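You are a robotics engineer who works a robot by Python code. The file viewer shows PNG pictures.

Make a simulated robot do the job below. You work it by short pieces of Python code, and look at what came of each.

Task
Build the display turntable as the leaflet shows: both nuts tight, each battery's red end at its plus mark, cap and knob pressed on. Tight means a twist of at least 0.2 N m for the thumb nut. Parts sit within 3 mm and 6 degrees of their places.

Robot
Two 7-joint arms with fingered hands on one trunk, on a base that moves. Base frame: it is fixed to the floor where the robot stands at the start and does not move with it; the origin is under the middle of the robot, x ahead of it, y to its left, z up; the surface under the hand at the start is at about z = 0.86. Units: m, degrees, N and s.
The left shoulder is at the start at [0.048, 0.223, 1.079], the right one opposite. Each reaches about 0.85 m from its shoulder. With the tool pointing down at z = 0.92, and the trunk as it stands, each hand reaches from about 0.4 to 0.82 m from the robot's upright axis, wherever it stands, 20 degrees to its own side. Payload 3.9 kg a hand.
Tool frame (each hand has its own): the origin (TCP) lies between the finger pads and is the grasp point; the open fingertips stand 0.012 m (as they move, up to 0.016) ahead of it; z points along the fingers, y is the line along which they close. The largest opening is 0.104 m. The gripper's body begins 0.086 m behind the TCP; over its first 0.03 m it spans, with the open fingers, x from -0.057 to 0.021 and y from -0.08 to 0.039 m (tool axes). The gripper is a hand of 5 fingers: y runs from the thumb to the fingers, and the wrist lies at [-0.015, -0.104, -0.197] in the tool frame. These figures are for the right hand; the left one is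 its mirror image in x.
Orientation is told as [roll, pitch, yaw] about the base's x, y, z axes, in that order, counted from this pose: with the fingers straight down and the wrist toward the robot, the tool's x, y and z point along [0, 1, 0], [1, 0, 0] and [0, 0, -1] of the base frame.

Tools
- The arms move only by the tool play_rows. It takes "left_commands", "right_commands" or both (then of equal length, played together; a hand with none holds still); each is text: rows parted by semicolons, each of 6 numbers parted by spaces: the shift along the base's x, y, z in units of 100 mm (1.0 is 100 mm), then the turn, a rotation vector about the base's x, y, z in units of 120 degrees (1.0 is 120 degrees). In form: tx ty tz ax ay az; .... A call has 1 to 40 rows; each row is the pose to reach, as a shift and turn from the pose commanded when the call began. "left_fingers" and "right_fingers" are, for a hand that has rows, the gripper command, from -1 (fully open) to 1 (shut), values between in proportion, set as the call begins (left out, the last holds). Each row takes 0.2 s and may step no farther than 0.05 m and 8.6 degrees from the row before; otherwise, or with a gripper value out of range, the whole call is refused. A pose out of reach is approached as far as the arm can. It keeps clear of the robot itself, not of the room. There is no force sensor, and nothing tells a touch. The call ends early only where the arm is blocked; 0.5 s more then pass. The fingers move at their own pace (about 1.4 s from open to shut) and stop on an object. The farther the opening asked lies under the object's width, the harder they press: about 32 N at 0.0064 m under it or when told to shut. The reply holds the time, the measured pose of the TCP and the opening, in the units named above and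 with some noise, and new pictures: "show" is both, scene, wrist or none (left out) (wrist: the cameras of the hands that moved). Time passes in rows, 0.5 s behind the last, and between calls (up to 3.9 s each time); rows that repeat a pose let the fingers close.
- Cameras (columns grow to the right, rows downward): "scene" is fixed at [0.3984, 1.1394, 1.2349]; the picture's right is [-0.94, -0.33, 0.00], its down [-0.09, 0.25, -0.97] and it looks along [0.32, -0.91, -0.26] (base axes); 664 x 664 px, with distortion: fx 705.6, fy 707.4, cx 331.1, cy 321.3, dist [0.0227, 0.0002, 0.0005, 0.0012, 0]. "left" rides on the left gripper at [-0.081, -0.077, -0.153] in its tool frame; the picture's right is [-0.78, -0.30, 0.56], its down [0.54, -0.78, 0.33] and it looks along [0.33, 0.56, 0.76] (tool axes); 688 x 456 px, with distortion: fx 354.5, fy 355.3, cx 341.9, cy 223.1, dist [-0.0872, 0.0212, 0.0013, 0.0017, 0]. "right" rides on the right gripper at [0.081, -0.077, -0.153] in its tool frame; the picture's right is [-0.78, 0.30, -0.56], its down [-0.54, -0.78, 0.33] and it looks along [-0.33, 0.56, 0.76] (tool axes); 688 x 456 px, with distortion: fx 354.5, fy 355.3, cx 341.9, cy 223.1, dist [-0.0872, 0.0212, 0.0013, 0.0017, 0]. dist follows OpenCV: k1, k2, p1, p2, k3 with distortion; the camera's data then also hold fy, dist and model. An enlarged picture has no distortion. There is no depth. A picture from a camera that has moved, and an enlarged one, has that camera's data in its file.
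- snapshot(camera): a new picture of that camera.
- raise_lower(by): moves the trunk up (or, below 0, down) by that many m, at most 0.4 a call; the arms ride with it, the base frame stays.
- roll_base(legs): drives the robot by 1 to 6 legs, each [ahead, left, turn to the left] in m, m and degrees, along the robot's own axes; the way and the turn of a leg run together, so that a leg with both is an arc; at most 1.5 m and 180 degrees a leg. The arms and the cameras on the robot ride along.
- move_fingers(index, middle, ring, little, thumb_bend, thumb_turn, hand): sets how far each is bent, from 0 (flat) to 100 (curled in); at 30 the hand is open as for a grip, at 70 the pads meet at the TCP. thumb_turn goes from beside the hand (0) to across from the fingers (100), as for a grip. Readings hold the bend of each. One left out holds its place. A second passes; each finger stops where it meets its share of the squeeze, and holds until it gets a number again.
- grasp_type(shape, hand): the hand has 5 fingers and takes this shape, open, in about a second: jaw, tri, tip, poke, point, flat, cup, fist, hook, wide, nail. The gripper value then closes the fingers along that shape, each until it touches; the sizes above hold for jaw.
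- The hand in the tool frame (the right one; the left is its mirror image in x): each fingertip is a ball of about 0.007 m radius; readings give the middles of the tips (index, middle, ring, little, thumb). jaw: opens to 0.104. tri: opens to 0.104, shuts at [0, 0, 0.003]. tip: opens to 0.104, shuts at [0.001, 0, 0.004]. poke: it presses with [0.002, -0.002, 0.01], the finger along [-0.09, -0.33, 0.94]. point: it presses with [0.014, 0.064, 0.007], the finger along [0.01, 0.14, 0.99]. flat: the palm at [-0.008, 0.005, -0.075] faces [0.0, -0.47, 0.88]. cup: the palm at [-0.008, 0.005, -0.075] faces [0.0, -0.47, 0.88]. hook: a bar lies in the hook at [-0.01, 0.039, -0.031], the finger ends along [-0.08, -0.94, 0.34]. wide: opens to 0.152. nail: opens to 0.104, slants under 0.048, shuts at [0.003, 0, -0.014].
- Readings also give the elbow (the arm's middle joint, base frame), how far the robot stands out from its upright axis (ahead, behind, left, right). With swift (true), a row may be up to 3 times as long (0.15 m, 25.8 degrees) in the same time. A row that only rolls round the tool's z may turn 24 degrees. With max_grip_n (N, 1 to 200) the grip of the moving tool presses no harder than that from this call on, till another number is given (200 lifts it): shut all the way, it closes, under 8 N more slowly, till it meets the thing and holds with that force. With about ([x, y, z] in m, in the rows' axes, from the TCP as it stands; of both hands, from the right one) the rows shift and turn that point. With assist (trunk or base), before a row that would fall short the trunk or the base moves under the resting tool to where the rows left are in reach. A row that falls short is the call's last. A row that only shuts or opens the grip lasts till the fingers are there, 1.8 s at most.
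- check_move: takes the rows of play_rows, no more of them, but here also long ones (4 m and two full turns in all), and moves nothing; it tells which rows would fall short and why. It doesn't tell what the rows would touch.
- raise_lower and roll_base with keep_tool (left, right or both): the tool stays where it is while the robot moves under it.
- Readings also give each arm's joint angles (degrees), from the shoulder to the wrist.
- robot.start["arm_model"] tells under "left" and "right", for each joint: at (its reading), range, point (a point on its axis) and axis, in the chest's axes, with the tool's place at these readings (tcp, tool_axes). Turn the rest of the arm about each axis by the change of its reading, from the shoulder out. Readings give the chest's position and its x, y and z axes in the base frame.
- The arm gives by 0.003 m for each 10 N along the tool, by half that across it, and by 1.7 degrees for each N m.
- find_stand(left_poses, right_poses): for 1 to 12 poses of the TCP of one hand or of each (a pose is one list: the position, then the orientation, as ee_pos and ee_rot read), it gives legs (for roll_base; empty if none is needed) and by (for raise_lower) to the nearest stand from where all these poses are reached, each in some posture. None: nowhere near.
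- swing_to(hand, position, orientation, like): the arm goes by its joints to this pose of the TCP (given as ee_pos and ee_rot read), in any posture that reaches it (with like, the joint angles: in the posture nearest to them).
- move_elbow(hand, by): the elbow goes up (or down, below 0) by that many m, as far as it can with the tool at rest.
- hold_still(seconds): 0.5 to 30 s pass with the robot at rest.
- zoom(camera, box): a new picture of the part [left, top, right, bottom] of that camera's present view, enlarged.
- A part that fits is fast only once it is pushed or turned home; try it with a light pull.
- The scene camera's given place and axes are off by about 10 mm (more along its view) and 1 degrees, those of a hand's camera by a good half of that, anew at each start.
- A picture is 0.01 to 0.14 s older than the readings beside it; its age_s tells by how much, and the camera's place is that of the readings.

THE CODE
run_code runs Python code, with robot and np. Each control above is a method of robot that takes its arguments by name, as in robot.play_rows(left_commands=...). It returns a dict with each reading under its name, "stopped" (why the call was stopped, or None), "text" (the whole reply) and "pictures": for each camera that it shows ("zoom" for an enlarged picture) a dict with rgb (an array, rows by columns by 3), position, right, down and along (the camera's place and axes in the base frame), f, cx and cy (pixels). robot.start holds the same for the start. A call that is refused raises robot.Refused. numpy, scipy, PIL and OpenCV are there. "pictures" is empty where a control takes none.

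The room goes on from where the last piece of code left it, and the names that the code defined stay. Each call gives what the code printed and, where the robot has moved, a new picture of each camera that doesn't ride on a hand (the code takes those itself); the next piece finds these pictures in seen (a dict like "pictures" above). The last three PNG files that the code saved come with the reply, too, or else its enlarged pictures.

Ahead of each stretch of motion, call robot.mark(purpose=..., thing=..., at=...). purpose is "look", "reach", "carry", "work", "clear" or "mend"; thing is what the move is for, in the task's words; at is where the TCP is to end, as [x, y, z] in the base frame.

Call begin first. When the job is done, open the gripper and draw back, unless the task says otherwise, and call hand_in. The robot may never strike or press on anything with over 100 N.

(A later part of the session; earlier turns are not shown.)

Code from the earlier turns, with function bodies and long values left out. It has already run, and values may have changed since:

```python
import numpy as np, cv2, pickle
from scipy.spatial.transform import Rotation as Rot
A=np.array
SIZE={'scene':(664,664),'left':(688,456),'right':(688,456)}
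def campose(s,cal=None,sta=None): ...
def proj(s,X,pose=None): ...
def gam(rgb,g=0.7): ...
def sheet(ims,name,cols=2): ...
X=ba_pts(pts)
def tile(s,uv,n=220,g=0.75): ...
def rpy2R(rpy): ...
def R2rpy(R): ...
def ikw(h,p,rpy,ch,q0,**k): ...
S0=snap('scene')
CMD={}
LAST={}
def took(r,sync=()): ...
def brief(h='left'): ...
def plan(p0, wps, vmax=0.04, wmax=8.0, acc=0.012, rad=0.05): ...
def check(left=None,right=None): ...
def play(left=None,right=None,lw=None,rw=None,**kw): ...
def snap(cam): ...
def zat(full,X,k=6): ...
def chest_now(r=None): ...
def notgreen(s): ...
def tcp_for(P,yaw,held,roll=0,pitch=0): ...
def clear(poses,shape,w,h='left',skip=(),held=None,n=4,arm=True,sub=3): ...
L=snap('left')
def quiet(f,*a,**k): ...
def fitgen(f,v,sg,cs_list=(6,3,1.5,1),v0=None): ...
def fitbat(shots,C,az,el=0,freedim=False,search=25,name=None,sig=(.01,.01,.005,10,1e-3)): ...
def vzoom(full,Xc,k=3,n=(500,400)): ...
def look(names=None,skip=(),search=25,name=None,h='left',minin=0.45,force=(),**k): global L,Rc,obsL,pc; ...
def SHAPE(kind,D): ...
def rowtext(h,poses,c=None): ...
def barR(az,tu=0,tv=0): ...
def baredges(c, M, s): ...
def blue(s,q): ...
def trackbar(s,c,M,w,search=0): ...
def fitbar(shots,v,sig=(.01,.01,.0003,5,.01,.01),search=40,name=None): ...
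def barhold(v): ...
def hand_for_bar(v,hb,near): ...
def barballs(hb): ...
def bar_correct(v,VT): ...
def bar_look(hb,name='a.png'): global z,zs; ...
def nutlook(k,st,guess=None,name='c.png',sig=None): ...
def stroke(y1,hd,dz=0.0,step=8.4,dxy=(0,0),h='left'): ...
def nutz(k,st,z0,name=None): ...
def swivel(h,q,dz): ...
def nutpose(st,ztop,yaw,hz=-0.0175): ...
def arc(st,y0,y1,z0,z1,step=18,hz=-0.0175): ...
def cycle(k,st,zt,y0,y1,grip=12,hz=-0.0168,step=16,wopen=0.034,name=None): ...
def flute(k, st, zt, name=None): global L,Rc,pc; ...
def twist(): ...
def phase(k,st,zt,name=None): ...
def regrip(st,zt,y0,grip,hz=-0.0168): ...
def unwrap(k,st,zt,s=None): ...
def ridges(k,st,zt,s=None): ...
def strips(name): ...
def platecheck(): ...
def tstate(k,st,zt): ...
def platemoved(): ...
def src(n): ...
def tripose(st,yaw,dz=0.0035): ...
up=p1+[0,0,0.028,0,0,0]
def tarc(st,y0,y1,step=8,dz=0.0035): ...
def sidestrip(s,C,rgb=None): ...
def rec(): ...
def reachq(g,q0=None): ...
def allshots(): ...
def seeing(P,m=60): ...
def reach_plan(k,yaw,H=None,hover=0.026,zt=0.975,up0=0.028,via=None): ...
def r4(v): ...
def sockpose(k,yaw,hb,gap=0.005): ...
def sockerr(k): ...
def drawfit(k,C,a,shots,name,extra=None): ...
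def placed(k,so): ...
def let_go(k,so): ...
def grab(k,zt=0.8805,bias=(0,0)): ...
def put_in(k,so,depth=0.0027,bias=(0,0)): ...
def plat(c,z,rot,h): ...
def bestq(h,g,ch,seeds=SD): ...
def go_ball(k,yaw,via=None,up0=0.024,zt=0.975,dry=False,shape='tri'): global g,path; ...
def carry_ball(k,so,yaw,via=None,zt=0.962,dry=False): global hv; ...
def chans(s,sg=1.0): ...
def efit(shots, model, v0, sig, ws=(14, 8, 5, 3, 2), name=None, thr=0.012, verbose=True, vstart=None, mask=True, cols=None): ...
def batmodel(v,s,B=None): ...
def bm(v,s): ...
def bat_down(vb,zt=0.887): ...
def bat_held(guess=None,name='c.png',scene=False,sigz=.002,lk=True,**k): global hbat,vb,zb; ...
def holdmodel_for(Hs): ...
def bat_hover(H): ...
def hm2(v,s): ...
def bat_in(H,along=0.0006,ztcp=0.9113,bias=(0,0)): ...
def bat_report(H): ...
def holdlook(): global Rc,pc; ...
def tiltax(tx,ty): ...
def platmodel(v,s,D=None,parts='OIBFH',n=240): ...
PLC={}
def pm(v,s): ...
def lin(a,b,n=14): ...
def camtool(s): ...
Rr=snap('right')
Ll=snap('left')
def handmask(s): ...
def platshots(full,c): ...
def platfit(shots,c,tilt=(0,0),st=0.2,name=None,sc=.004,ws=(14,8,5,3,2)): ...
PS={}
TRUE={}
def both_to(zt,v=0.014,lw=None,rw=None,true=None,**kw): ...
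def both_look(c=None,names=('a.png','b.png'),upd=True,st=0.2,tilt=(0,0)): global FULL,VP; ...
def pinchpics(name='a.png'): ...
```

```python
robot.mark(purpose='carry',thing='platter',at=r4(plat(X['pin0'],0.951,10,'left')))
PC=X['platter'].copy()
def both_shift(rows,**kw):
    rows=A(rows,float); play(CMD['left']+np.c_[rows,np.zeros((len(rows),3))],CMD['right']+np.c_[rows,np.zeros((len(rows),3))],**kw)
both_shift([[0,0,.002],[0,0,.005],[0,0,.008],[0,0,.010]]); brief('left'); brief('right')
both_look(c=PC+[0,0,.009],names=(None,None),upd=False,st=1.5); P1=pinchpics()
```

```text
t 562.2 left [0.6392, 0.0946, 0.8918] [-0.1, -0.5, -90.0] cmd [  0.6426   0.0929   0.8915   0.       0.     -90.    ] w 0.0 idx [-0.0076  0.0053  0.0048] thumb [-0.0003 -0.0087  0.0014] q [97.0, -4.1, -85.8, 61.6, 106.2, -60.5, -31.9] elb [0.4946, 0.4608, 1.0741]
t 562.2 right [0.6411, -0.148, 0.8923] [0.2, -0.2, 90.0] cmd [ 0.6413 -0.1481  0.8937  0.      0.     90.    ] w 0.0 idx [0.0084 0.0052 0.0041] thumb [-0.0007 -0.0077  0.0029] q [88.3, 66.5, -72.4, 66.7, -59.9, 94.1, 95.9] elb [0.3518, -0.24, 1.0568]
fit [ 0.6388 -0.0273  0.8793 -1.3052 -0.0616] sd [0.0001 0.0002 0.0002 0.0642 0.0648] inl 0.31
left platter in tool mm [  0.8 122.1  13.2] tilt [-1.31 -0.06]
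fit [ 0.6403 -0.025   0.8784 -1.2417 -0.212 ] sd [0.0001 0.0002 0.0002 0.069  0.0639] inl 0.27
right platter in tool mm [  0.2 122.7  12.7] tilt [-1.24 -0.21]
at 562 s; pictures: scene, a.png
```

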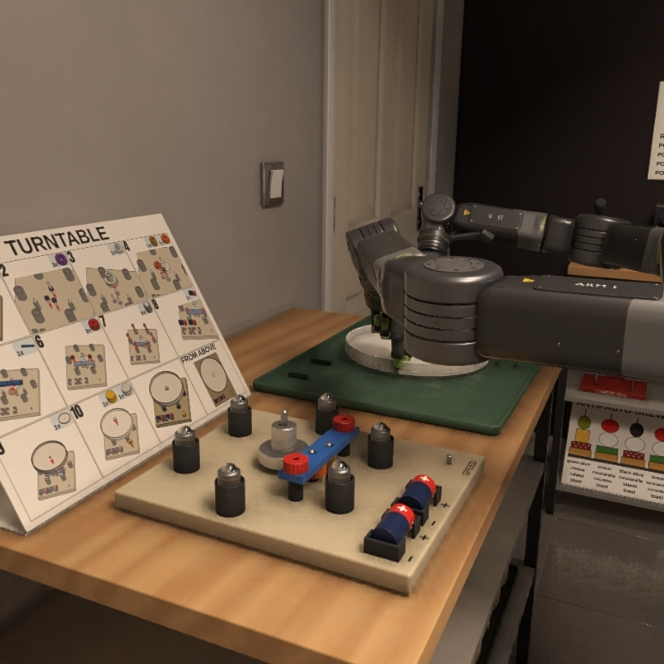

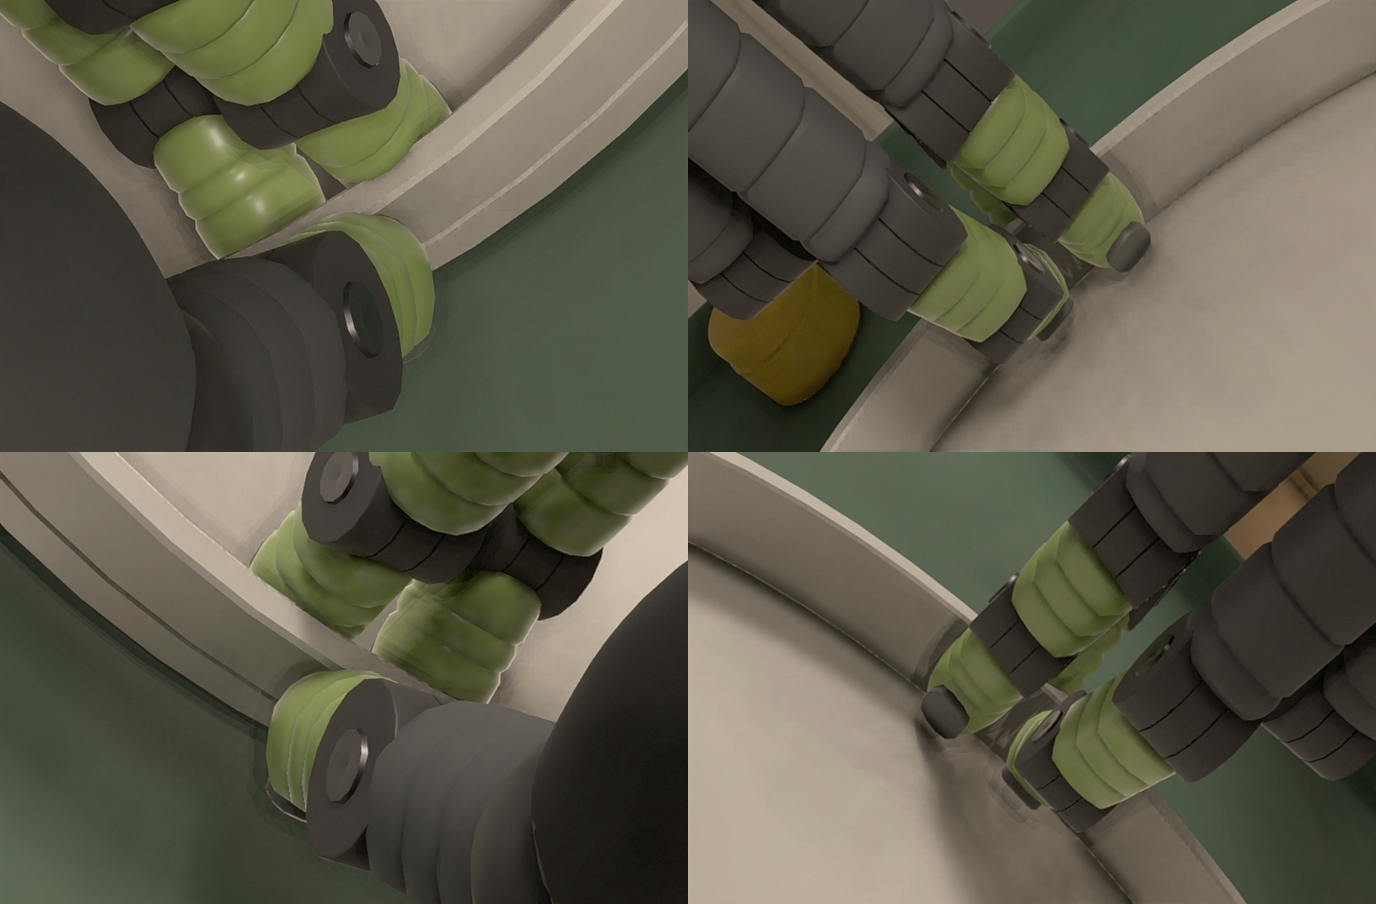

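```python
took(robot.hold_still(seconds=2.5)); brief('left'); brief('right'); print(LAST['left_fingertips'],LAST['right_fingertips'])
both_look(c=PC+[0,0,.007],names=(None,None),upd=False,st=1.5,tilt=(-1.3,0)); P2=pinchpics()
sheet([P1[0],P2[0],P1[2],P2[2]],'a.png')
```

```text
t 564.7 left [0.6392, 0.0945, 0.8918] [-0.1, -0.5, -90.0] cmd [  0.6426   0.0929   0.8915   0.       0.     -90.    ] w 0.0 idx [-0.0076  0.0053  0.0048] thumb [-0.0003 -0.0087  0.0014] q [97.0, -4.1, -85.8, 61.6, 106.2, -60.5, -31.9] elb [0.4946, 0.4608, 1.0741]
t 564.7 right [0.6412, -0.1479, 0.8924] [0.2, -0.2, 90.0] cmd [ 0.6413 -0.1481  0.8937  0.      0.     90.    ] w 0.0 idx [0.0084 0.0052 0.0041] thumb [-0.0007 -0.0077  0.0029] q [88.3, 66.5, -72.4, 66.7, -59.9, 94.1, 95.9] elb [0.3518, -0.24, 1.0568]
[[-0.0076, 0.0053, 0.0048], [0.0083, 0.0047, 0.0041], [0.0251, -0.0048, -0.0652], [0.037, -0.0059, -0.0705], [-0.0003, -0.0087, 0.0014]] [[0.0084, 0.0052, 0.0041], [-0.0092, 0.0047, 0.0037], [-0.0251, -0.0042, -0.0652], [-0.0368, -0.0049, -0.0703], [-0.0007, -0.0077, 0.0029]]
fit [ 0.6387 -0.0274  0.8793 -1.2948 -0.0814] sd [0.0001 0.0002 0.0002 0.0639 0.0682] inl 0.30
left platter in tool mm [  0.8 122.   13.2] tilt [-1.29 -0.08]
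fit [ 0.6403 -0.0248  0.8784 -1.1898 -0.2511] sd [0.0001 0.0002 0.0002 0.0707 0.0664] inl 0.28
right platter in tool mm [  0.2 122.8  12.8] tilt [-1.19 -0.25]
at 565 s; pictures: scene, a.png
```

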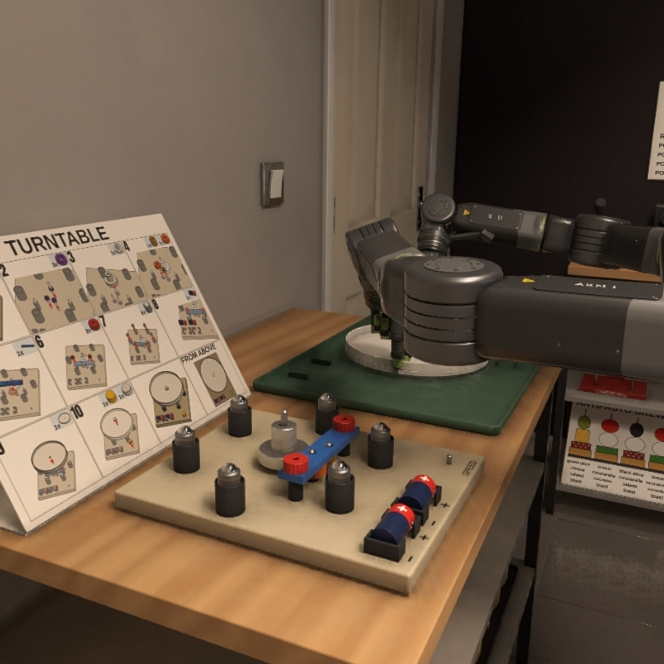

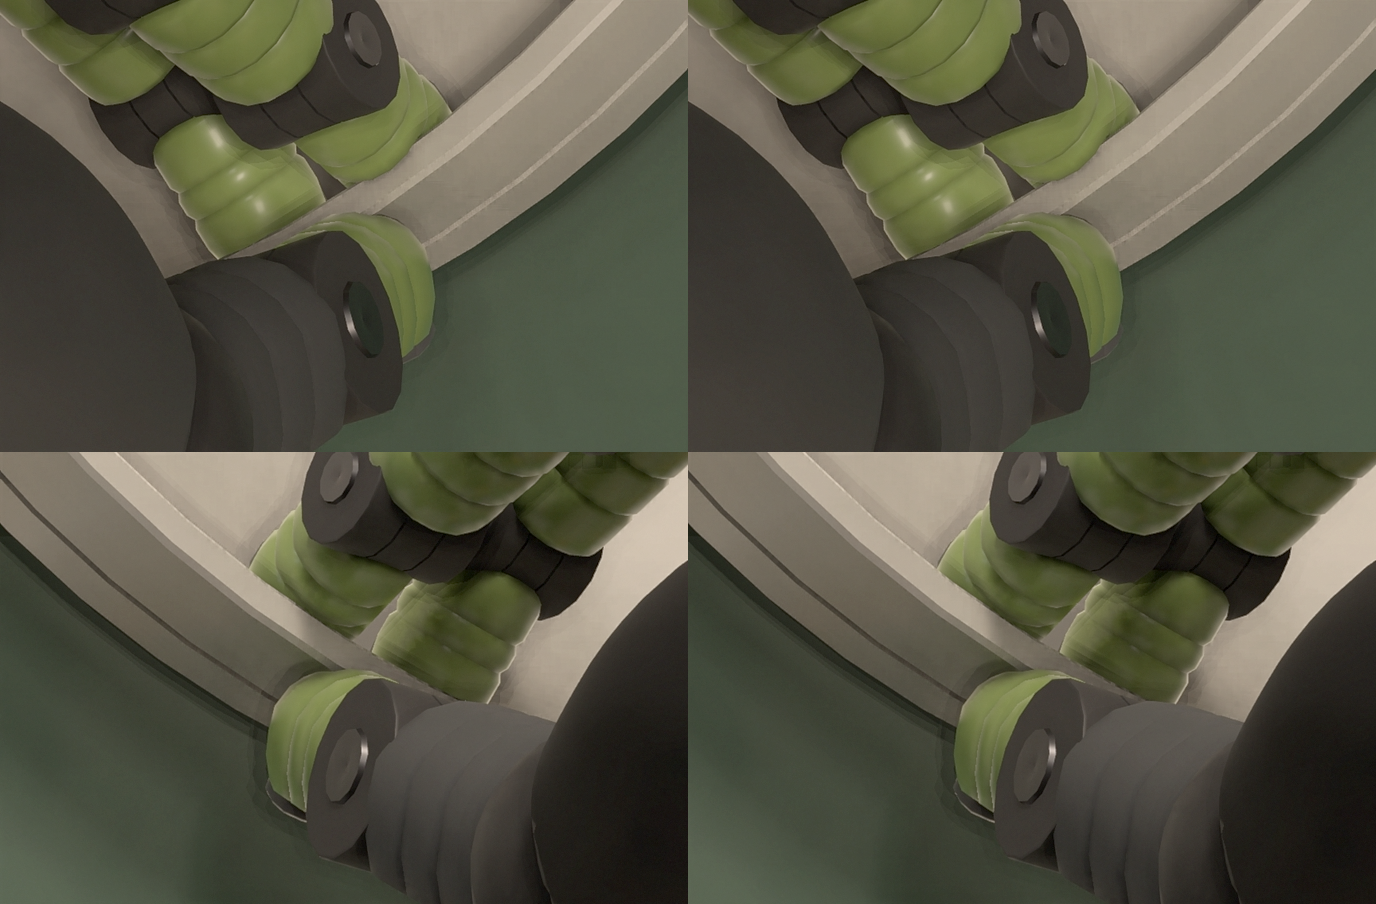

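```python
def rigid(C0,traj,rh):
    # traj rows: centre xyz, rotation vector (deg) about the centre
    out={}
    for h in ('left','right'):
        c=CMD[h]; R0=rpy2R(c[3:]); rows=[]
        for t in traj:
            Q=Rot.from_rotvec(np.radians(t[3:])).as_matrix(); rows.append(np.r_[c[:3]+t[:3]-C0+(Q-np.eye(3))@rh[h],R2rpy(Q@R0)])
        out[h]=A(rows)
    return out['left'],out['right']
def arms(): return {h:camtool(FULL[h])[0]-VP[h][:3] for h in ('left','right')}
C0=0.5*(VP['left'][:3]+VP['right'][:3]); rh=arms(); print(C0,rh)
C1=np.r_[X['pin0'][:2],0.9655]; rot=A([0,1.25,8.0])
w0=np.r_[C0,0,0,0]; w1=np.r_[C0+[0,0,0.03],0,0.4,0]; mid=C0+(C1-C0)*0.25; mid[2]=0.9665; w2=np.r_[mid,0,1.25,2]; w3=np.r_[C1,rot]
traj=plan(w0,[(w1,0.009,0.02),(w2,0.02,0.05),(w3,0.024)],acc=0.0035)
PLf,PRt=rigid(C0,traj,rh); print(len(traj),check(PLf,PRt))
clear(PLf,'tri',0.002,skip=('platter',)); clear(PRt,'tri',0.002,h='right',skip=('platter',))
for t in traj[::4]: print(np.round(t,3))
```

```text
[ 0.6395 -0.0261  0.8789] {'left': array([-0.0005,  0.1221,  0.0125]), 'right': array([-0.0001, -0.1229,  0.0126])}
30 every row is in reach
ik err 0.0 mm; joint margins [ 67.  18.  61.  56.  44.  22. 107.] end q [101.  51. -75.  65. 120. -93. -65.] elbow z min 1.075
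clear mm: floor 18.3@0, pin0 20.0@21, hub 36.2@20, ball4 36.8@16
ik err 0.0 mm; joint margins [68. 27. 70. 48. 97. 17. 38.] end q [102.   4. -77.  50. -67.  80. 132.] elbow z min 1.058
clear mm: floor 20.5@0, ball4 41.8@29, so_r 58.3@29, ball2 74.5@29
[ 0.64  -0.026  0.882  0.     0.045  0.   ]
[ 0.641 -0.004  0.919  0.     0.549  0.349]
[0.646 0.068 0.951 0.    1.022 1.478]
[0.652 0.159 0.966 0.    1.25  2.916]
[0.658 0.252 0.966 0.    1.25  4.391]
[0.664 0.346 0.966 0.    1.25  5.866]
[0.67  0.434 0.966 0.    1.25  7.263]
[0.673 0.478 0.966 0.    1.25  7.958]
at 565 s; pictures: scene
```

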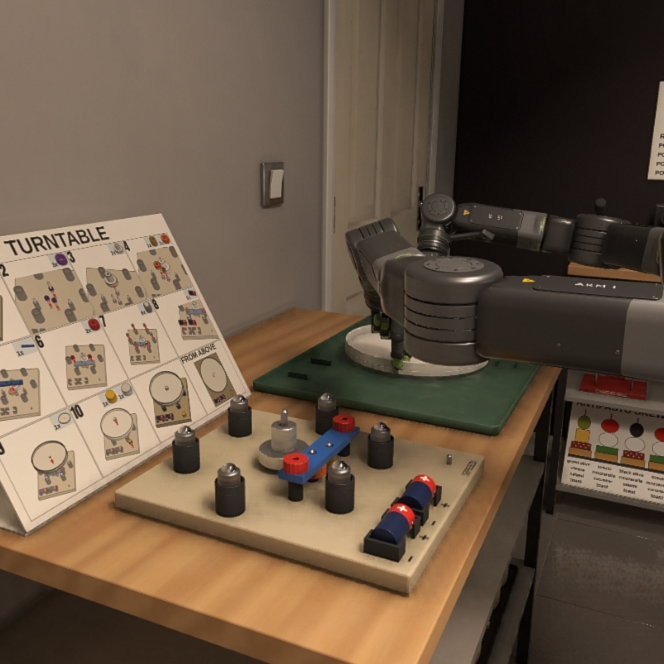

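```python
play(PLf,PRt); brief('left'); brief('right'); print(LAST['left_fingertips'],LAST['right_fingertips'])
both_look(c=C1,names=('a.png','b.png'),upd=False,st=1.5)
def sceneplat(c,tilt=(0,0),name='c.png'):
    shots=[zat(S0,c+0.07*s_*A([0.94,0.33,0]),4) for s_ in (1,-1)]
    return platfit(shots,c,tilt=tilt,st=1.5,name=name),shots
vs,SSh=sceneplat(C1)
```

```text
t 571.0 left [0.6555, 0.6036, 0.979] [-1.5, -0.5, -82.0] cmd [  0.6599   0.5987   0.9784  -1.2459   0.0871 -82.0006] w 0.0 idx [-0.009   0.0052  0.0044] thumb [-0.0003 -0.0087  0.0014] q [100.1, 52.4, -73.7, 67.7, 119.6, -93.3, -63.3] elb [0.3702, 0.7517, 1.0917]
t 571.0 right [0.6933, 0.3643, 0.9785] [1.6, 0.0, 98.1] cmd [ 0.6926  0.3602  0.9802  1.2459 -0.0871 97.9994] w 0.0 idx [0.0084 0.0052 0.0041] thumb [-0.0007 -0.0077  0.0029] q [102.4, 5.3, -76.7, 51.9, -66.5, 79.4, 132.6] elb [0.517, 0.0546, 1.1057]
[[-0.009, 0.0052, 0.0044], [0.0075, 0.0054, 0.0044], [0.0263, -0.004, -0.0658], [0.0375, -0.0052, -0.0719], [-0.0003, -0.0087, 0.0014]] [[0.0084, 0.0052, 0.0041], [-0.009, 0.0054, 0.0044], [-0.0251, -0.0042, -0.0652], [-0.0368, -0.0049, -0.0703], [-0.0007, -0.0077, 0.0029]]
fit [ 0.6735  0.4837  0.965   0.5883 -0.004 ] sd [0.0001 0.0002 0.0002 0.0645 0.0726] inl 0.29
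left platter in tool mm [  0.8 122.3  14.1] tilt [ 0.59 -0.  ]
fit [ 0.6727  0.4813  0.9645  0.4731 -1.545 ] sd [0.0002 0.0002 0.0002 0.0967 0.1006] inl 0.17
right platter in tool mm [  1.9 119.3  13.7] tilt [ 0.47 -1.55]
fit [ 0.674   0.4831  0.9667  0.842  -0.0002] sd [0.0006 0.0011 0.0005 0.0679 0.0637] inl 0.22
at 571 s; pictures: scene, a.png, b.png, c.png
```

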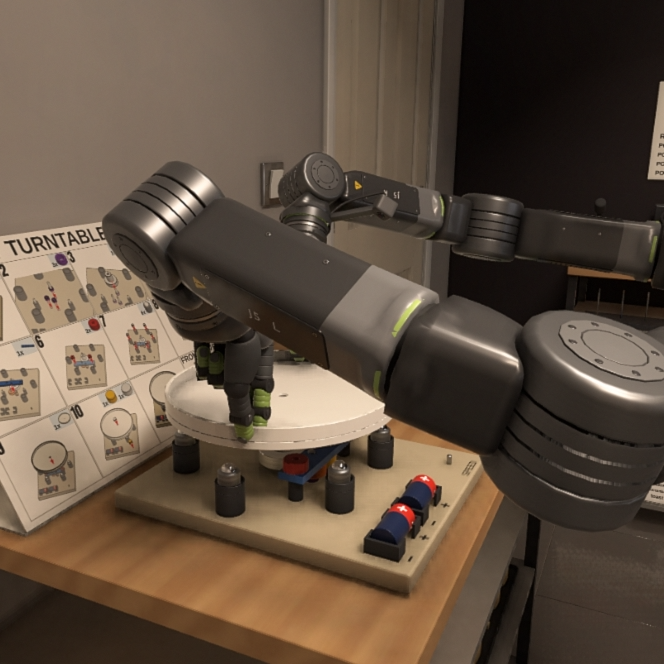

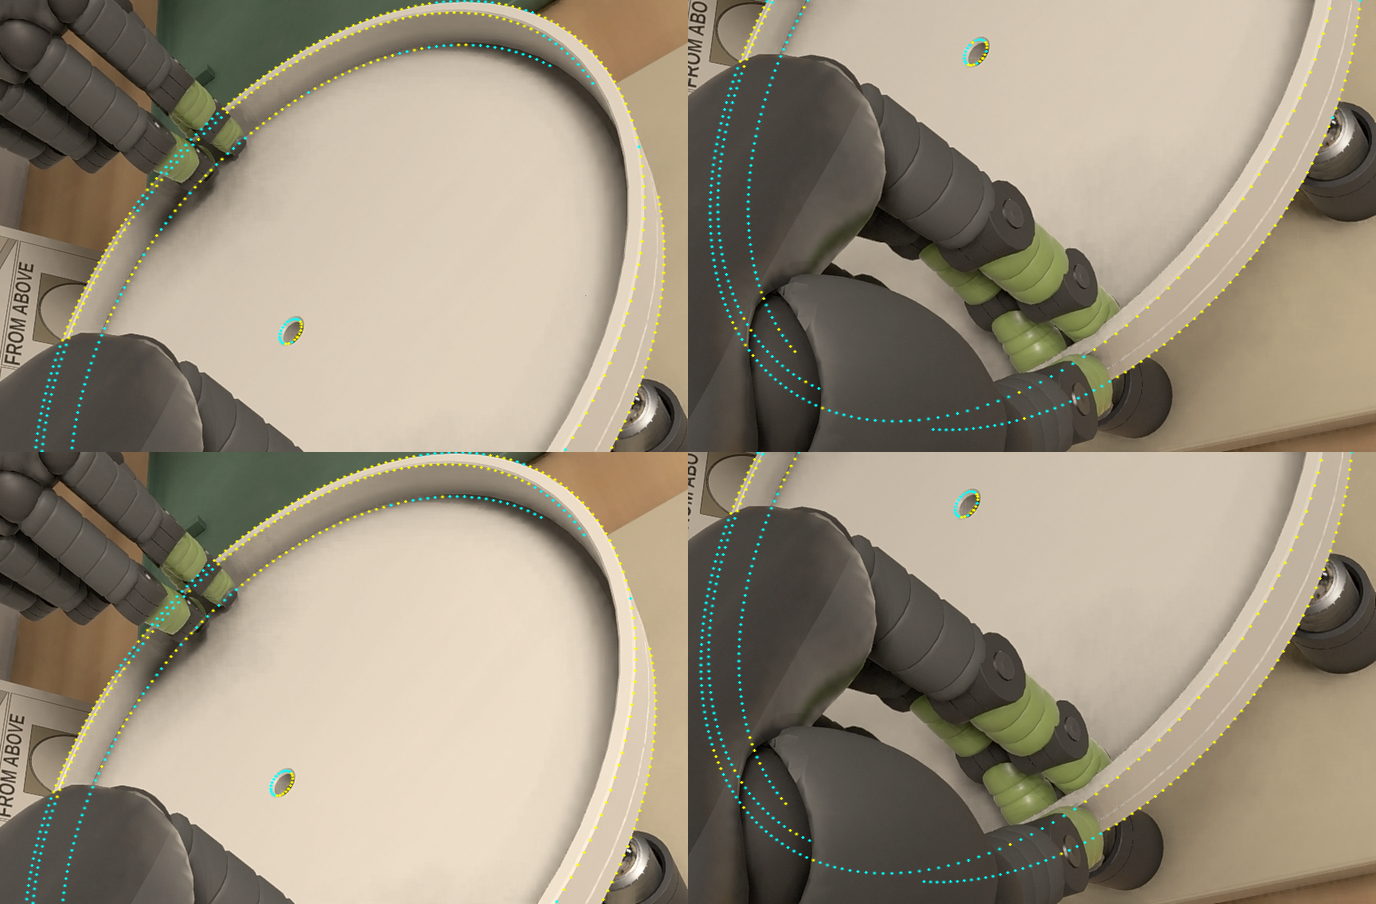

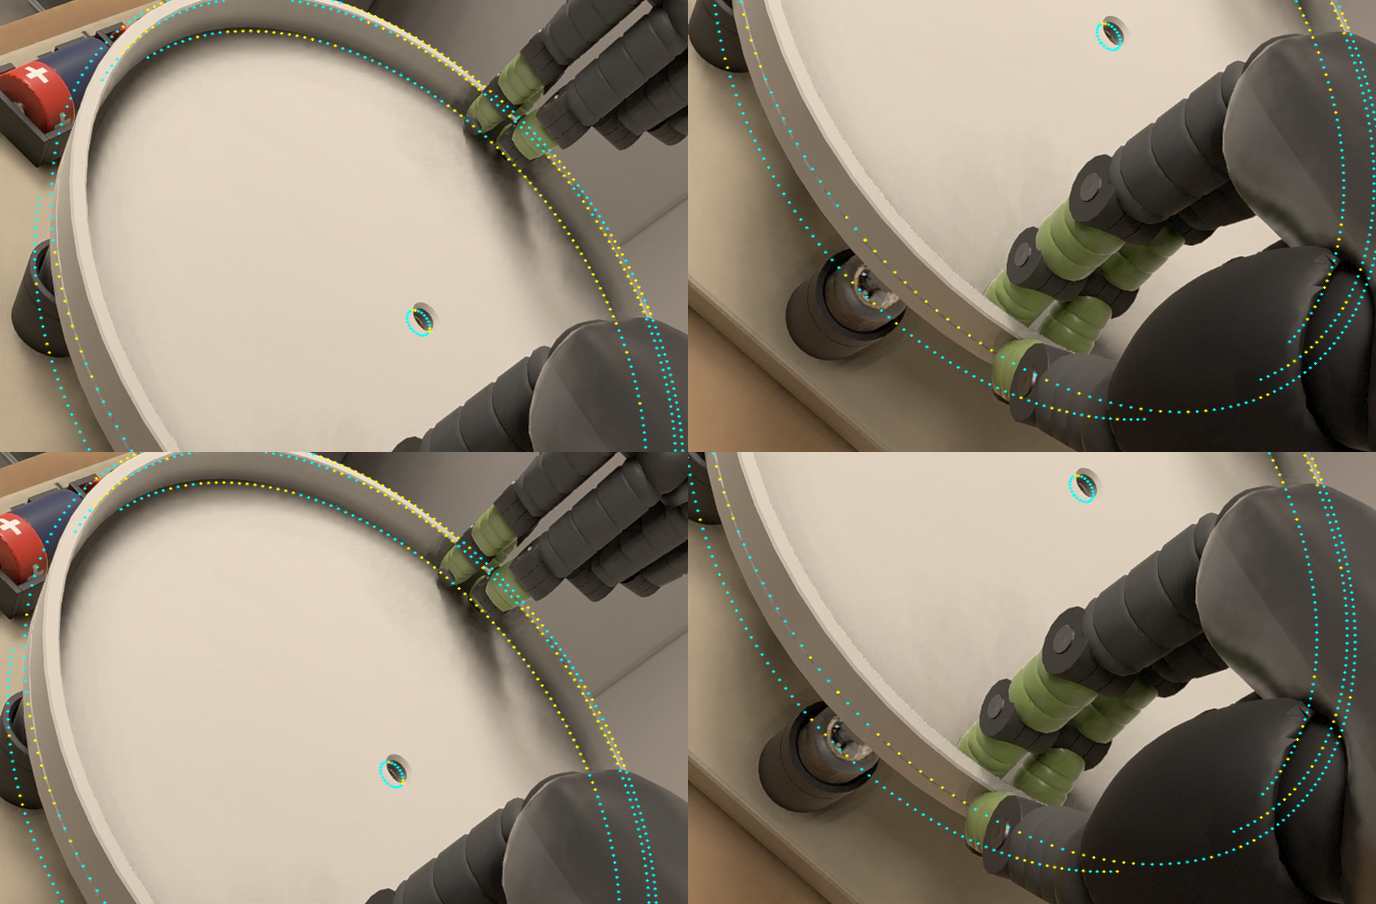

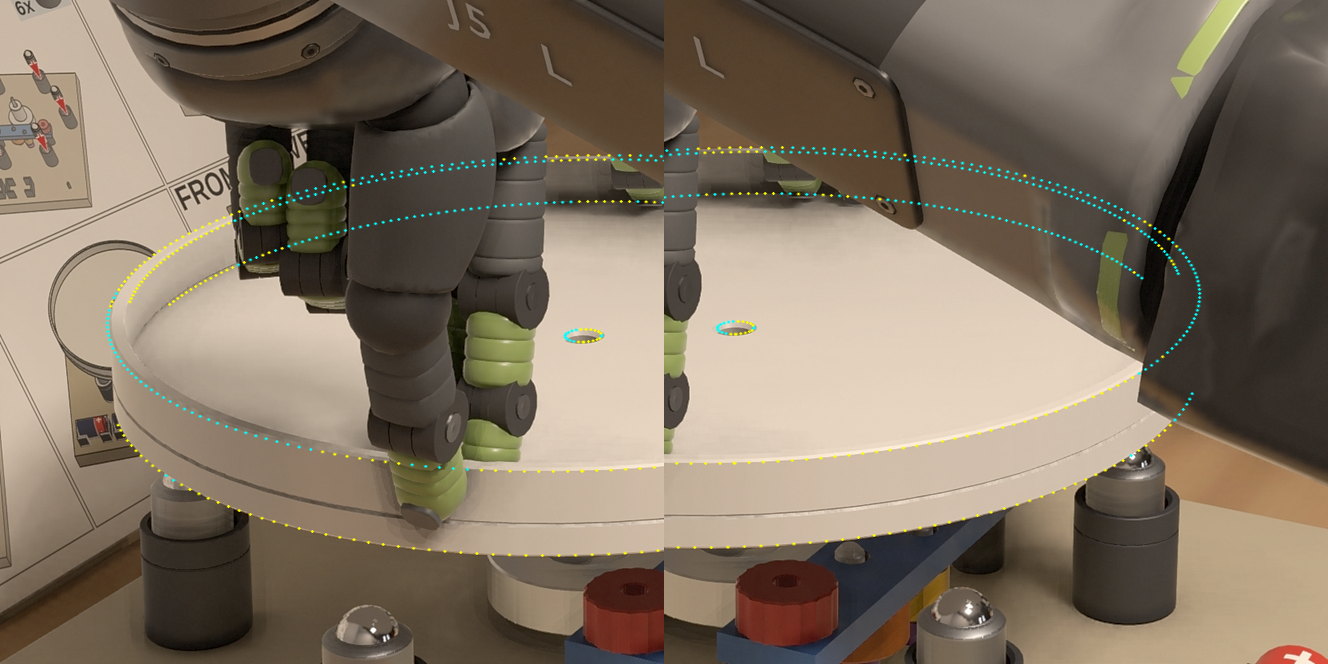

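```python
def platjoint(c,tilt,names=('a.png',None,'c.png')):
    global FULL,VP,HS
    FULL={}; VP={}; HS=[]
    for h in ('left','right'):
        look(names=['kpin','so_ln','so_rn','so_l','so_r'],h=h,minin=0.3); FULL[h]=L; PS[h]=platshots(L,c)
        VP[h]=platfit(PS[h],c,tilt=tilt,st=1.0,ws=(8,5,3,2),name=names[1] if h=='right' else None); HS.append(zat(L,c,6))
        p,R=camtool(L); print(h,'platter in tool mm',np.round(R.T@(VP[h][:3]-p)*1000,1))
    sh=[zat(S0,c+0.07*s_*A([0.94,0.33,0]),4) for s_ in (1,-1)]; HS.append(zat(S0,c,6))
    v=platfit(sh+PS['left']+PS['right'],c,tilt=tilt,st=1.0,ws=(8,5,3,2))
    ims=[]
    for s in HS:
        q=up(tile(s,proj(s,v[:3]),110),4); I=gam(q['rgb']).copy()
        for P in (platmodel(v,q,parts='H')[0][0],):
            for p in proj(q,P): cv2.circle(I,tuple(np.round(p*16).astype(int)),20,(0,255,255),-1,cv2.LINE_AA,4)
        ims.append(I)
    sheet(ims,names[0],3); print('centre vs pin mm',np.round((v[:3]-X['pin0'])*1000,1),'tilt',np.round(v[3:],2)); return v
vj=platjoint(A([0.6740,0.4838,0.9660]),(0.7,0),names=('a.png','b.png',None))
```

```text
left inliers {'so_ln': 0.52, 'so_l': 0.35, 'so_rn': 0.14, 'kpin': 0.88, 'so_r': 0.0}
  sta mm [ 1.3 -1.9  0.6] deg [-0.1   0.    0.04]
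TCP [0.6575 0.6028 0.9791] [ -1.43  -0.47 -82.  ] off [-2.3  4.   0.7]
fit [0.675  0.4816 0.9659 0.5937 0.1054] sd [0.0001 0.0002 0.0002 0.066  0.0754] inl 0.28
left platter in tool mm [  0.8 122.3  14.2]
right inliers {'so_r': 0.62, 'so_rn': 0.33, 'kpin': 0.86, 'so_ln': 0.0, 'so_l': 0.01}
  sta mm [ 0.5 -1.3 -0.1] deg [-0.08  0.03 -0.14]
TCP [0.6925 0.3618 0.9782] [ 1.52  0.24 98.08] off [-0.1  1.7 -2. ]
fit [0.6746 0.4836 0.9649 0.7889 0.0014] sd [0.0001 0.0002 0.0002 0.0722 0.0688] inl 0.27
right platter in tool mm [  0.3 123.1  12.7]
fit [0.6752 0.4823 0.966  0.8904 0.2299] sd [0.     0.     0.     0.0354 0.0288] inl 0.24
centre vs pin mm [ 1.7  1.3 17.4] tilt [0.89 0.23]
at 571 s; pictures: b.png, a.png
```

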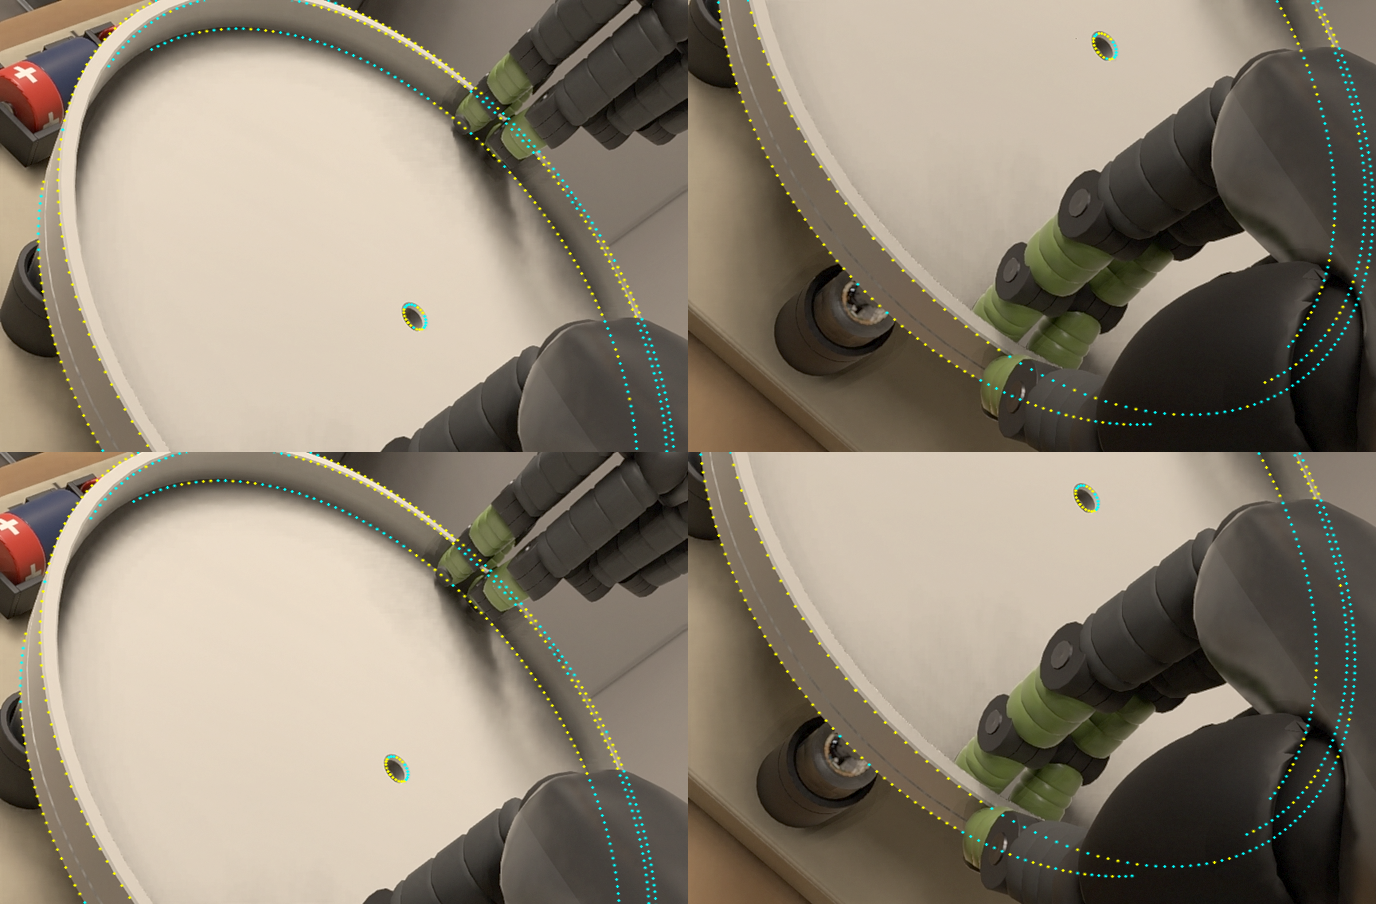

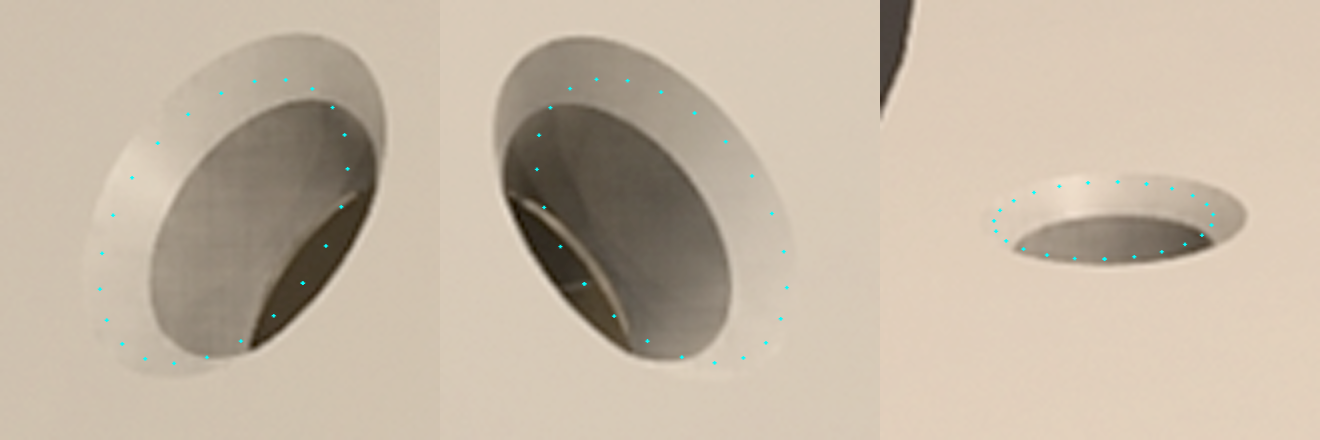

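```python
def holemodel(v,s):
    a=tiltax(0.7,0.1); e1=np.cross([0,1,0],a); e1/=np.linalg.norm(e1); e2=np.cross(a,e1); c=A(v[:3]); d=campose(s)[0]-c; a0=np.arctan2(d@e2,d@e1)
    def ring(r,z,t0,t1,k): t=a0+np.linspace(t0,t1,k); N=np.cos(t)[:,None]*e1+np.sin(t)[:,None]*e2; return c+N*r+a*z,N
    P,N=ring(v[3],0,0,2*np.pi,60); out=[(P,P+N*.001,'lum',-1)]
    P,N=ring(v[4],-v[5],1.9,2*np.pi-1.9,30); out.append((P,P+N*.001,'lum',-1)); return out
HQ=[up(tile(s,proj(s,vj[:3]),110),3) for s in HS]
vh=efit(HQ,holemodel,[*(vj[:3]+[-.0005,0,.0005]),.0061,.0047,.0014],[.001,.001,.001,.0003,.0003,.0003],ws=(14,9,6,4),thr=0.003,name='a.png',mask=False)
print('hole vs pin mm',np.round((vh[:3]-X['pin0'])*1000,1))
```

```text
fit [0.6746 0.482  0.9662 0.006  0.0047 0.0017] sd [0.     0.     0.     0.     0.0001 0.0001] inl 0.54
hole vs pin mm [ 1.1  1.1 17.5]
at 571 s; pictures: a.png
```

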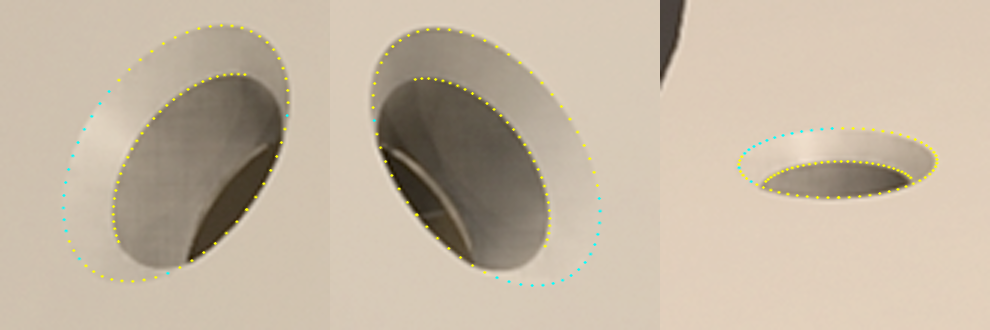

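```python
C0=vh[:3].copy(); rh={h:camtool(FULL[h])[0]-C0 for h in ('left','right')}
d=A([-0.0010,-0.0006]); w0=np.r_[C0,0,0,0]
traj=plan(w0,[(np.r_[C0+[*d,-0.005],0.1,-0.7,0],0.004,0.002),(np.r_[C0+[*d,-0.0145],0.1,-0.7,0],0.003)],acc=0.003)
PLf,PRt=rigid(C0,traj,rh); play(PLf,PRt); brief('left'); brief('right')
def holelook(c,name='a.png'):
    global FULL,HQ
    FULL={}; HS=[]
    for h in ('left','right'):
        quiet(look,names=['kpin','so_ln','so_r'],h=h,minin=0.3); FULL[h]=L; HS.append(zat(L,c,6))
    HS.append(zat(S0,c,6)); HQ=[up(tile(s,proj(s,c),130),3) for s in HS]
    v=efit(HQ,holemodel,[*c,.006,.0047,.0017],[.002,.002,.002,.00001,.00001,.00001],ws=(40,25,14,9,6,4),thr=0.003,name=name,mask=False)
    print('hole vs pin mm',np.round((v[:3]-X['pin0'])*1000,1)); return v
vh=holelook(C0+[-.001,-.001,-.014])
```

```text
t 572.5 left [0.6561, 0.6031, 0.9647] [-0.6, -0.5, -82.0] cmd [  0.6587   0.5981   0.9639  -0.5388   0.0887 -81.9995] w 0.0 idx [-0.0081  0.0034  0.0036] thumb [-0.0003 -0.006   0.0016] q [98.2, 53.5, -73.5, 69.7, 119.1, -91.1, -64.0] elb [0.3663, 0.7503, 1.0858]
t 572.5 right [0.6907, 0.3633, 0.9645] [0.8, -0.1, 98.2] cmd [ 0.6915  0.3595  0.9657  0.5388 -0.0887 98.0005] w 0.0 idx [0.0084 0.0037 0.0044] thumb [ 0.0004 -0.0079  0.002 ] q [101.0, 6.7, -77.3, 54.9, -67.5, 77.2, 132.9] elb [0.5198, 0.0433, 1.0992]
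fit [0.6736 0.4813 0.9523 0.006  0.0047 0.0017] sd [0. 0. 0. 0. 0. 0.] inl 0.35
hole vs pin mm [0.1 0.4 3.7]
at 573 s; pictures: scene, a.png
```

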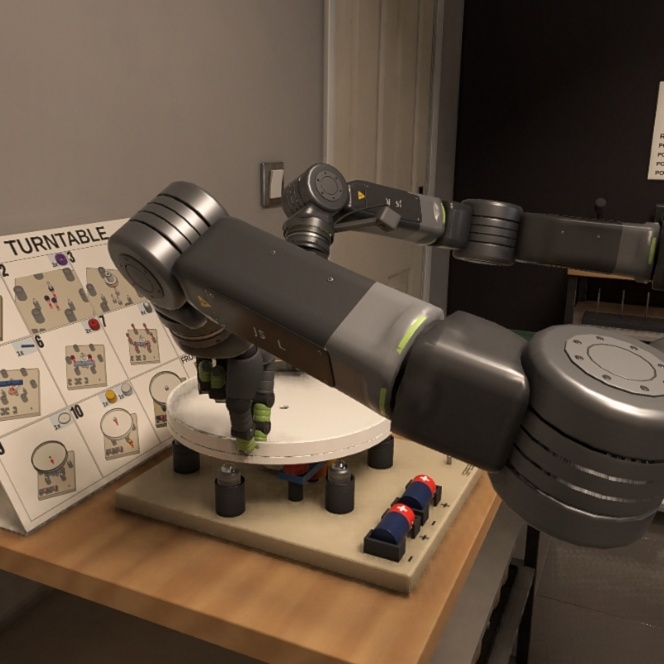

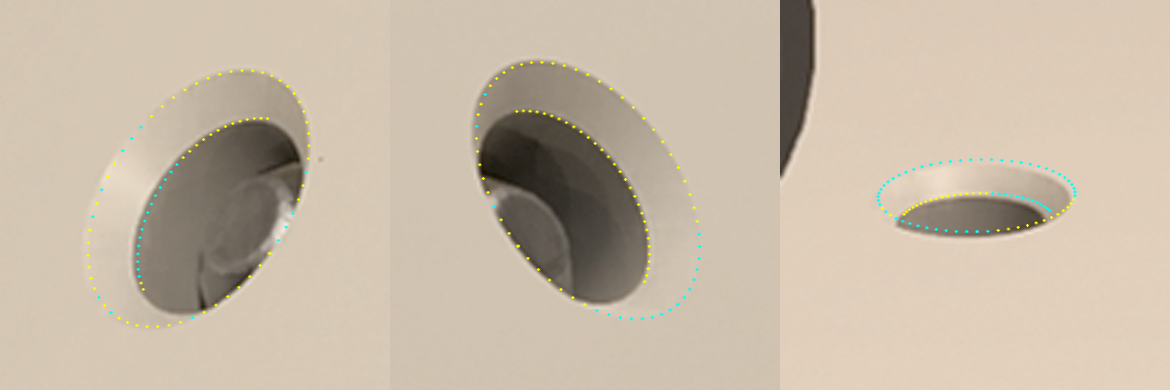

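```python
both_shift([[0,-.0001,-z] for z in (0.002,0.005,0.008,0.0108,0.0128,0.0138)]); brief('left'); brief('right')
vh=holelook(A([*X['pin0'][:2],0.9386]))
```

```text
t 574.3 left [0.655, 0.6025, 0.9549] [-0.4, -0.7, -81.9] cmd [  0.6587   0.598    0.9501  -0.5388   0.0887 -81.9995] w 0.0 idx [-0.0083  0.0028  0.004 ] thumb [ 0.0004 -0.0057  0.0017] q [96.4, 53.9, -74.0, 70.2, 119.1, -89.2, -65.1] elb [0.3618, 0.7565, 1.082]
t 574.3 right [0.6916, 0.3615, 0.9538] [0.6, -0.3, 98.1] cmd [ 0.6915  0.3594  0.9519  0.5388 -0.0887 98.0005] w 0.0 idx [0.0082 0.002  0.003 ] thumb [ 0.     -0.005   0.0021] q [99.3, 7.0, -77.7, 55.3, -68.0, 76.0, 132.1] elb [0.5147, 0.0419, 1.0966]
fit [0.6739 0.4811 0.9397 0.006  0.0047 0.0017] sd [0. 0. 0. 0. 0. 0.] inl 0.28
hole vs pin mm [ 0.4  0.2 -9. ]
at 574 s; pictures: scene, a.png
```

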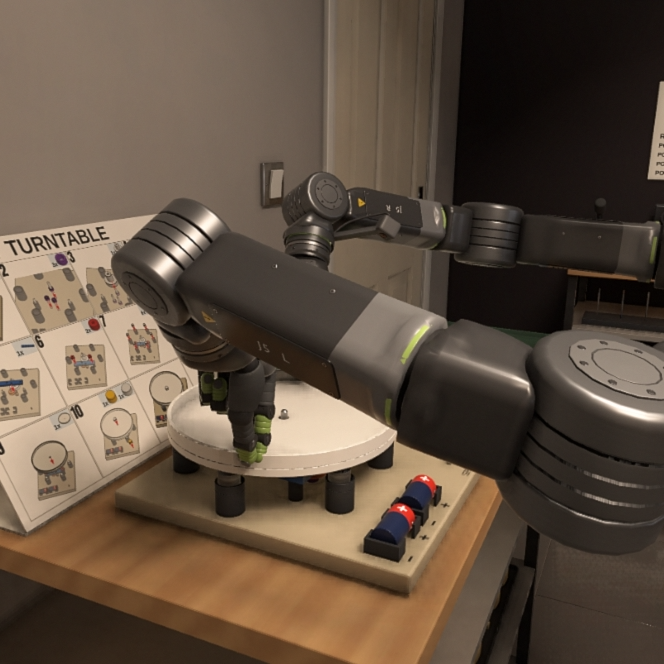

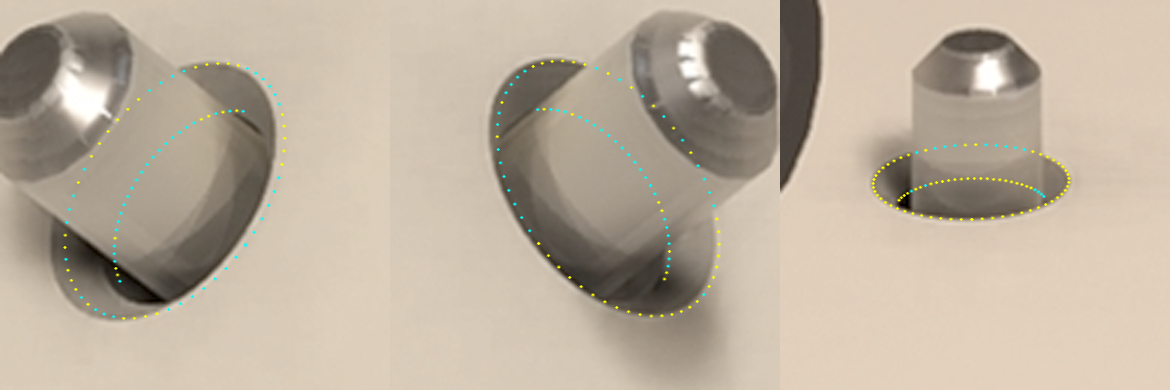

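```python
robot.mark(purpose='clear',thing='platter',at=r4(CMD['left']))
play([CMD['left']],[CMD['right']],lw=0.028,rw=0.028,max_grip_n=200); brief('left'); brief('right')
vj=platjoint(A([*X['pin0'][:2],0.9397]),(0,0))
X['platter']=A([*X['pin0'][:2],0.9397])
KH=A([-0.0004,0.0,-0.0012])
for y in (0,10,18,25,32):
    g=tcp_for(X['knob'],y,KH); q,e,pts=ikw('right',g[:3],g[3:],chest_now(),A([90,63,-74,47,-65,78,130.]),it=40,marg=0)
    print(y,np.round(q),quiet(clear,[g,g],'tri',0.035,h='right',arm=False,skip=('knob','floor'),n=3,sub=1)[1])
for y in (80,95,110,125):
    g=tcp_for(A([*X['kpin'][:2],0.900]),y,KH); q,e,pts=ikw('right',g[:3],g[3:],chest_now(),A([94,10,-82,95,-78,64,155.]),it=40,marg=0)
    print(y,np.round(q),np.round(pts[3],2),quiet(clear,[g,g],'tri',0.036,h='right',arm=False,skip=('kpin','floor'),n=4,sub=1)[1])
```

```text
t 576.7 left [0.6559, 0.6008, 0.9515] [-0.5, -0.4, -82.0] cmd [  0.6587   0.598    0.9501  -0.5388   0.0887 -81.9995] w 0.0286 idx [-0.0082  0.021   0.0043] thumb [-0.0004 -0.0224  0.0023] q [96.3, 53.8, -74.1, 70.5, 118.9, -89.1, -64.7] elb [0.3641, 0.7511, 1.0795]
t 576.7 right [0.69, 0.3595, 0.9518] [0.7, -0.1, 98.2] cmd [ 0.6915  0.3594  0.9519  0.5388 -0.0887 98.0005] w 0.0289 idx [0.0079 0.0204 0.0043] thumb [ 0.0003 -0.0221  0.0029] q [99.2, 7.3, -77.9, 55.7, -68.1, 76.0, 132.2] elb [0.518, 0.0369, 1.0965]
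left inliers {'so_ln': 0.39, 'so_rn': 0.08, 'so_r': 0.01}
  sta mm [ 1.1 -0.2  0.4] deg [ 0.01 -0.01  0.2 ]
TCP [0.6562 0.6018 0.953 ] [ -0.65  -0.33 -81.71] off [-2.5  3.8  3. ]
fit [0.6746 0.4816 0.9407 0.0086 0.0767] sd [0.0001 0.0002 0.0002 0.0591 0.0679] inl 0.30
left platter in tool mm [  1.  121.5  13. ]
right inliers {'so_r': 0.46, 'so_rn': 0.23, 'kpin': 0.88, 'so_ln': 0.0, 'so_l': 0.1}
  sta mm [-1.  -1.  -0.9] deg [ 0.1  -0.09 -0.06]
TCP [0.6907 0.3589 0.9514] [ 0.58 -0.12 98.17] off [-0.8 -0.6 -0.5]
fit [ 0.6737  0.4819  0.9394  0.08   -0.1411] sd [0.0001 0.0002 0.0002 0.0675 0.0651] inl 0.27
right platter in tool mm [ -0.8 124.2  12.3]
fit [ 0.6743  0.4809  0.9401 -0.1081  0.2393] sd [0.0001 0.     0.     0.0377 0.0284] inl 0.24
centre vs pin mm [ 0.8 -0.1 -8.6] tilt [-0.11  0.24]
0 [  74.   73.  -58.   78. -102.   60.  172.] clear mm: floor 4.6@0, wall_right 7.0@0, wall_far 35.5@0
10 [ 88.  74. -77.  74. -88.  56. 170.] clear mm: floor 4.6@0, wall_right 4.6@0, wall_far 35.1@0
18 [ 89.  73. -79.  69. -80.  57. 157.] clear mm: wall_right 1.5@0, floor 4.6@0, wall_far 35.4@0
25 [ 89.  72. -78.  65. -74.  60. 146.] clear mm: wall_right -1.1@0, floor 4.6@0, wall_far 36.1@0
32 [ 89.  70. -77.  60. -70.  64. 136.] clear mm: wall_right -3.5@0, floor 4.6@0, wall_far 37.2@0
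80 [  51.  -11.  -39.  108. -139.  108.  172.] [0.42 0.13 0.86] clear mm: rim 1.6@0, platter 2.3@0, floor 4.8@0, ball6 11.7@0
95 [ 109.   13. -100.  103.  -77.   44.  172.] [0.51 0.01 1.14] clear mm: rim 3.0@0, platter 3.7@0, floor 4.8@0, ball6 14.8@0
110 [106.  11. -97.  96. -64.  50. 149.] [0.51 0.02 1.13] clear mm: floor 4.8@0, rim 8.8@0, platter 9.5@0, ball6 21.2@0
125 [101.   8. -92.  89. -59.  62. 131.] [0.52 0.03 1.1 ] clear mm: floor 4.8@0, rim 14.6@0, platter 15.2@0, ball6 24.6@0
at 577 s; pictures: scene, a.png
```

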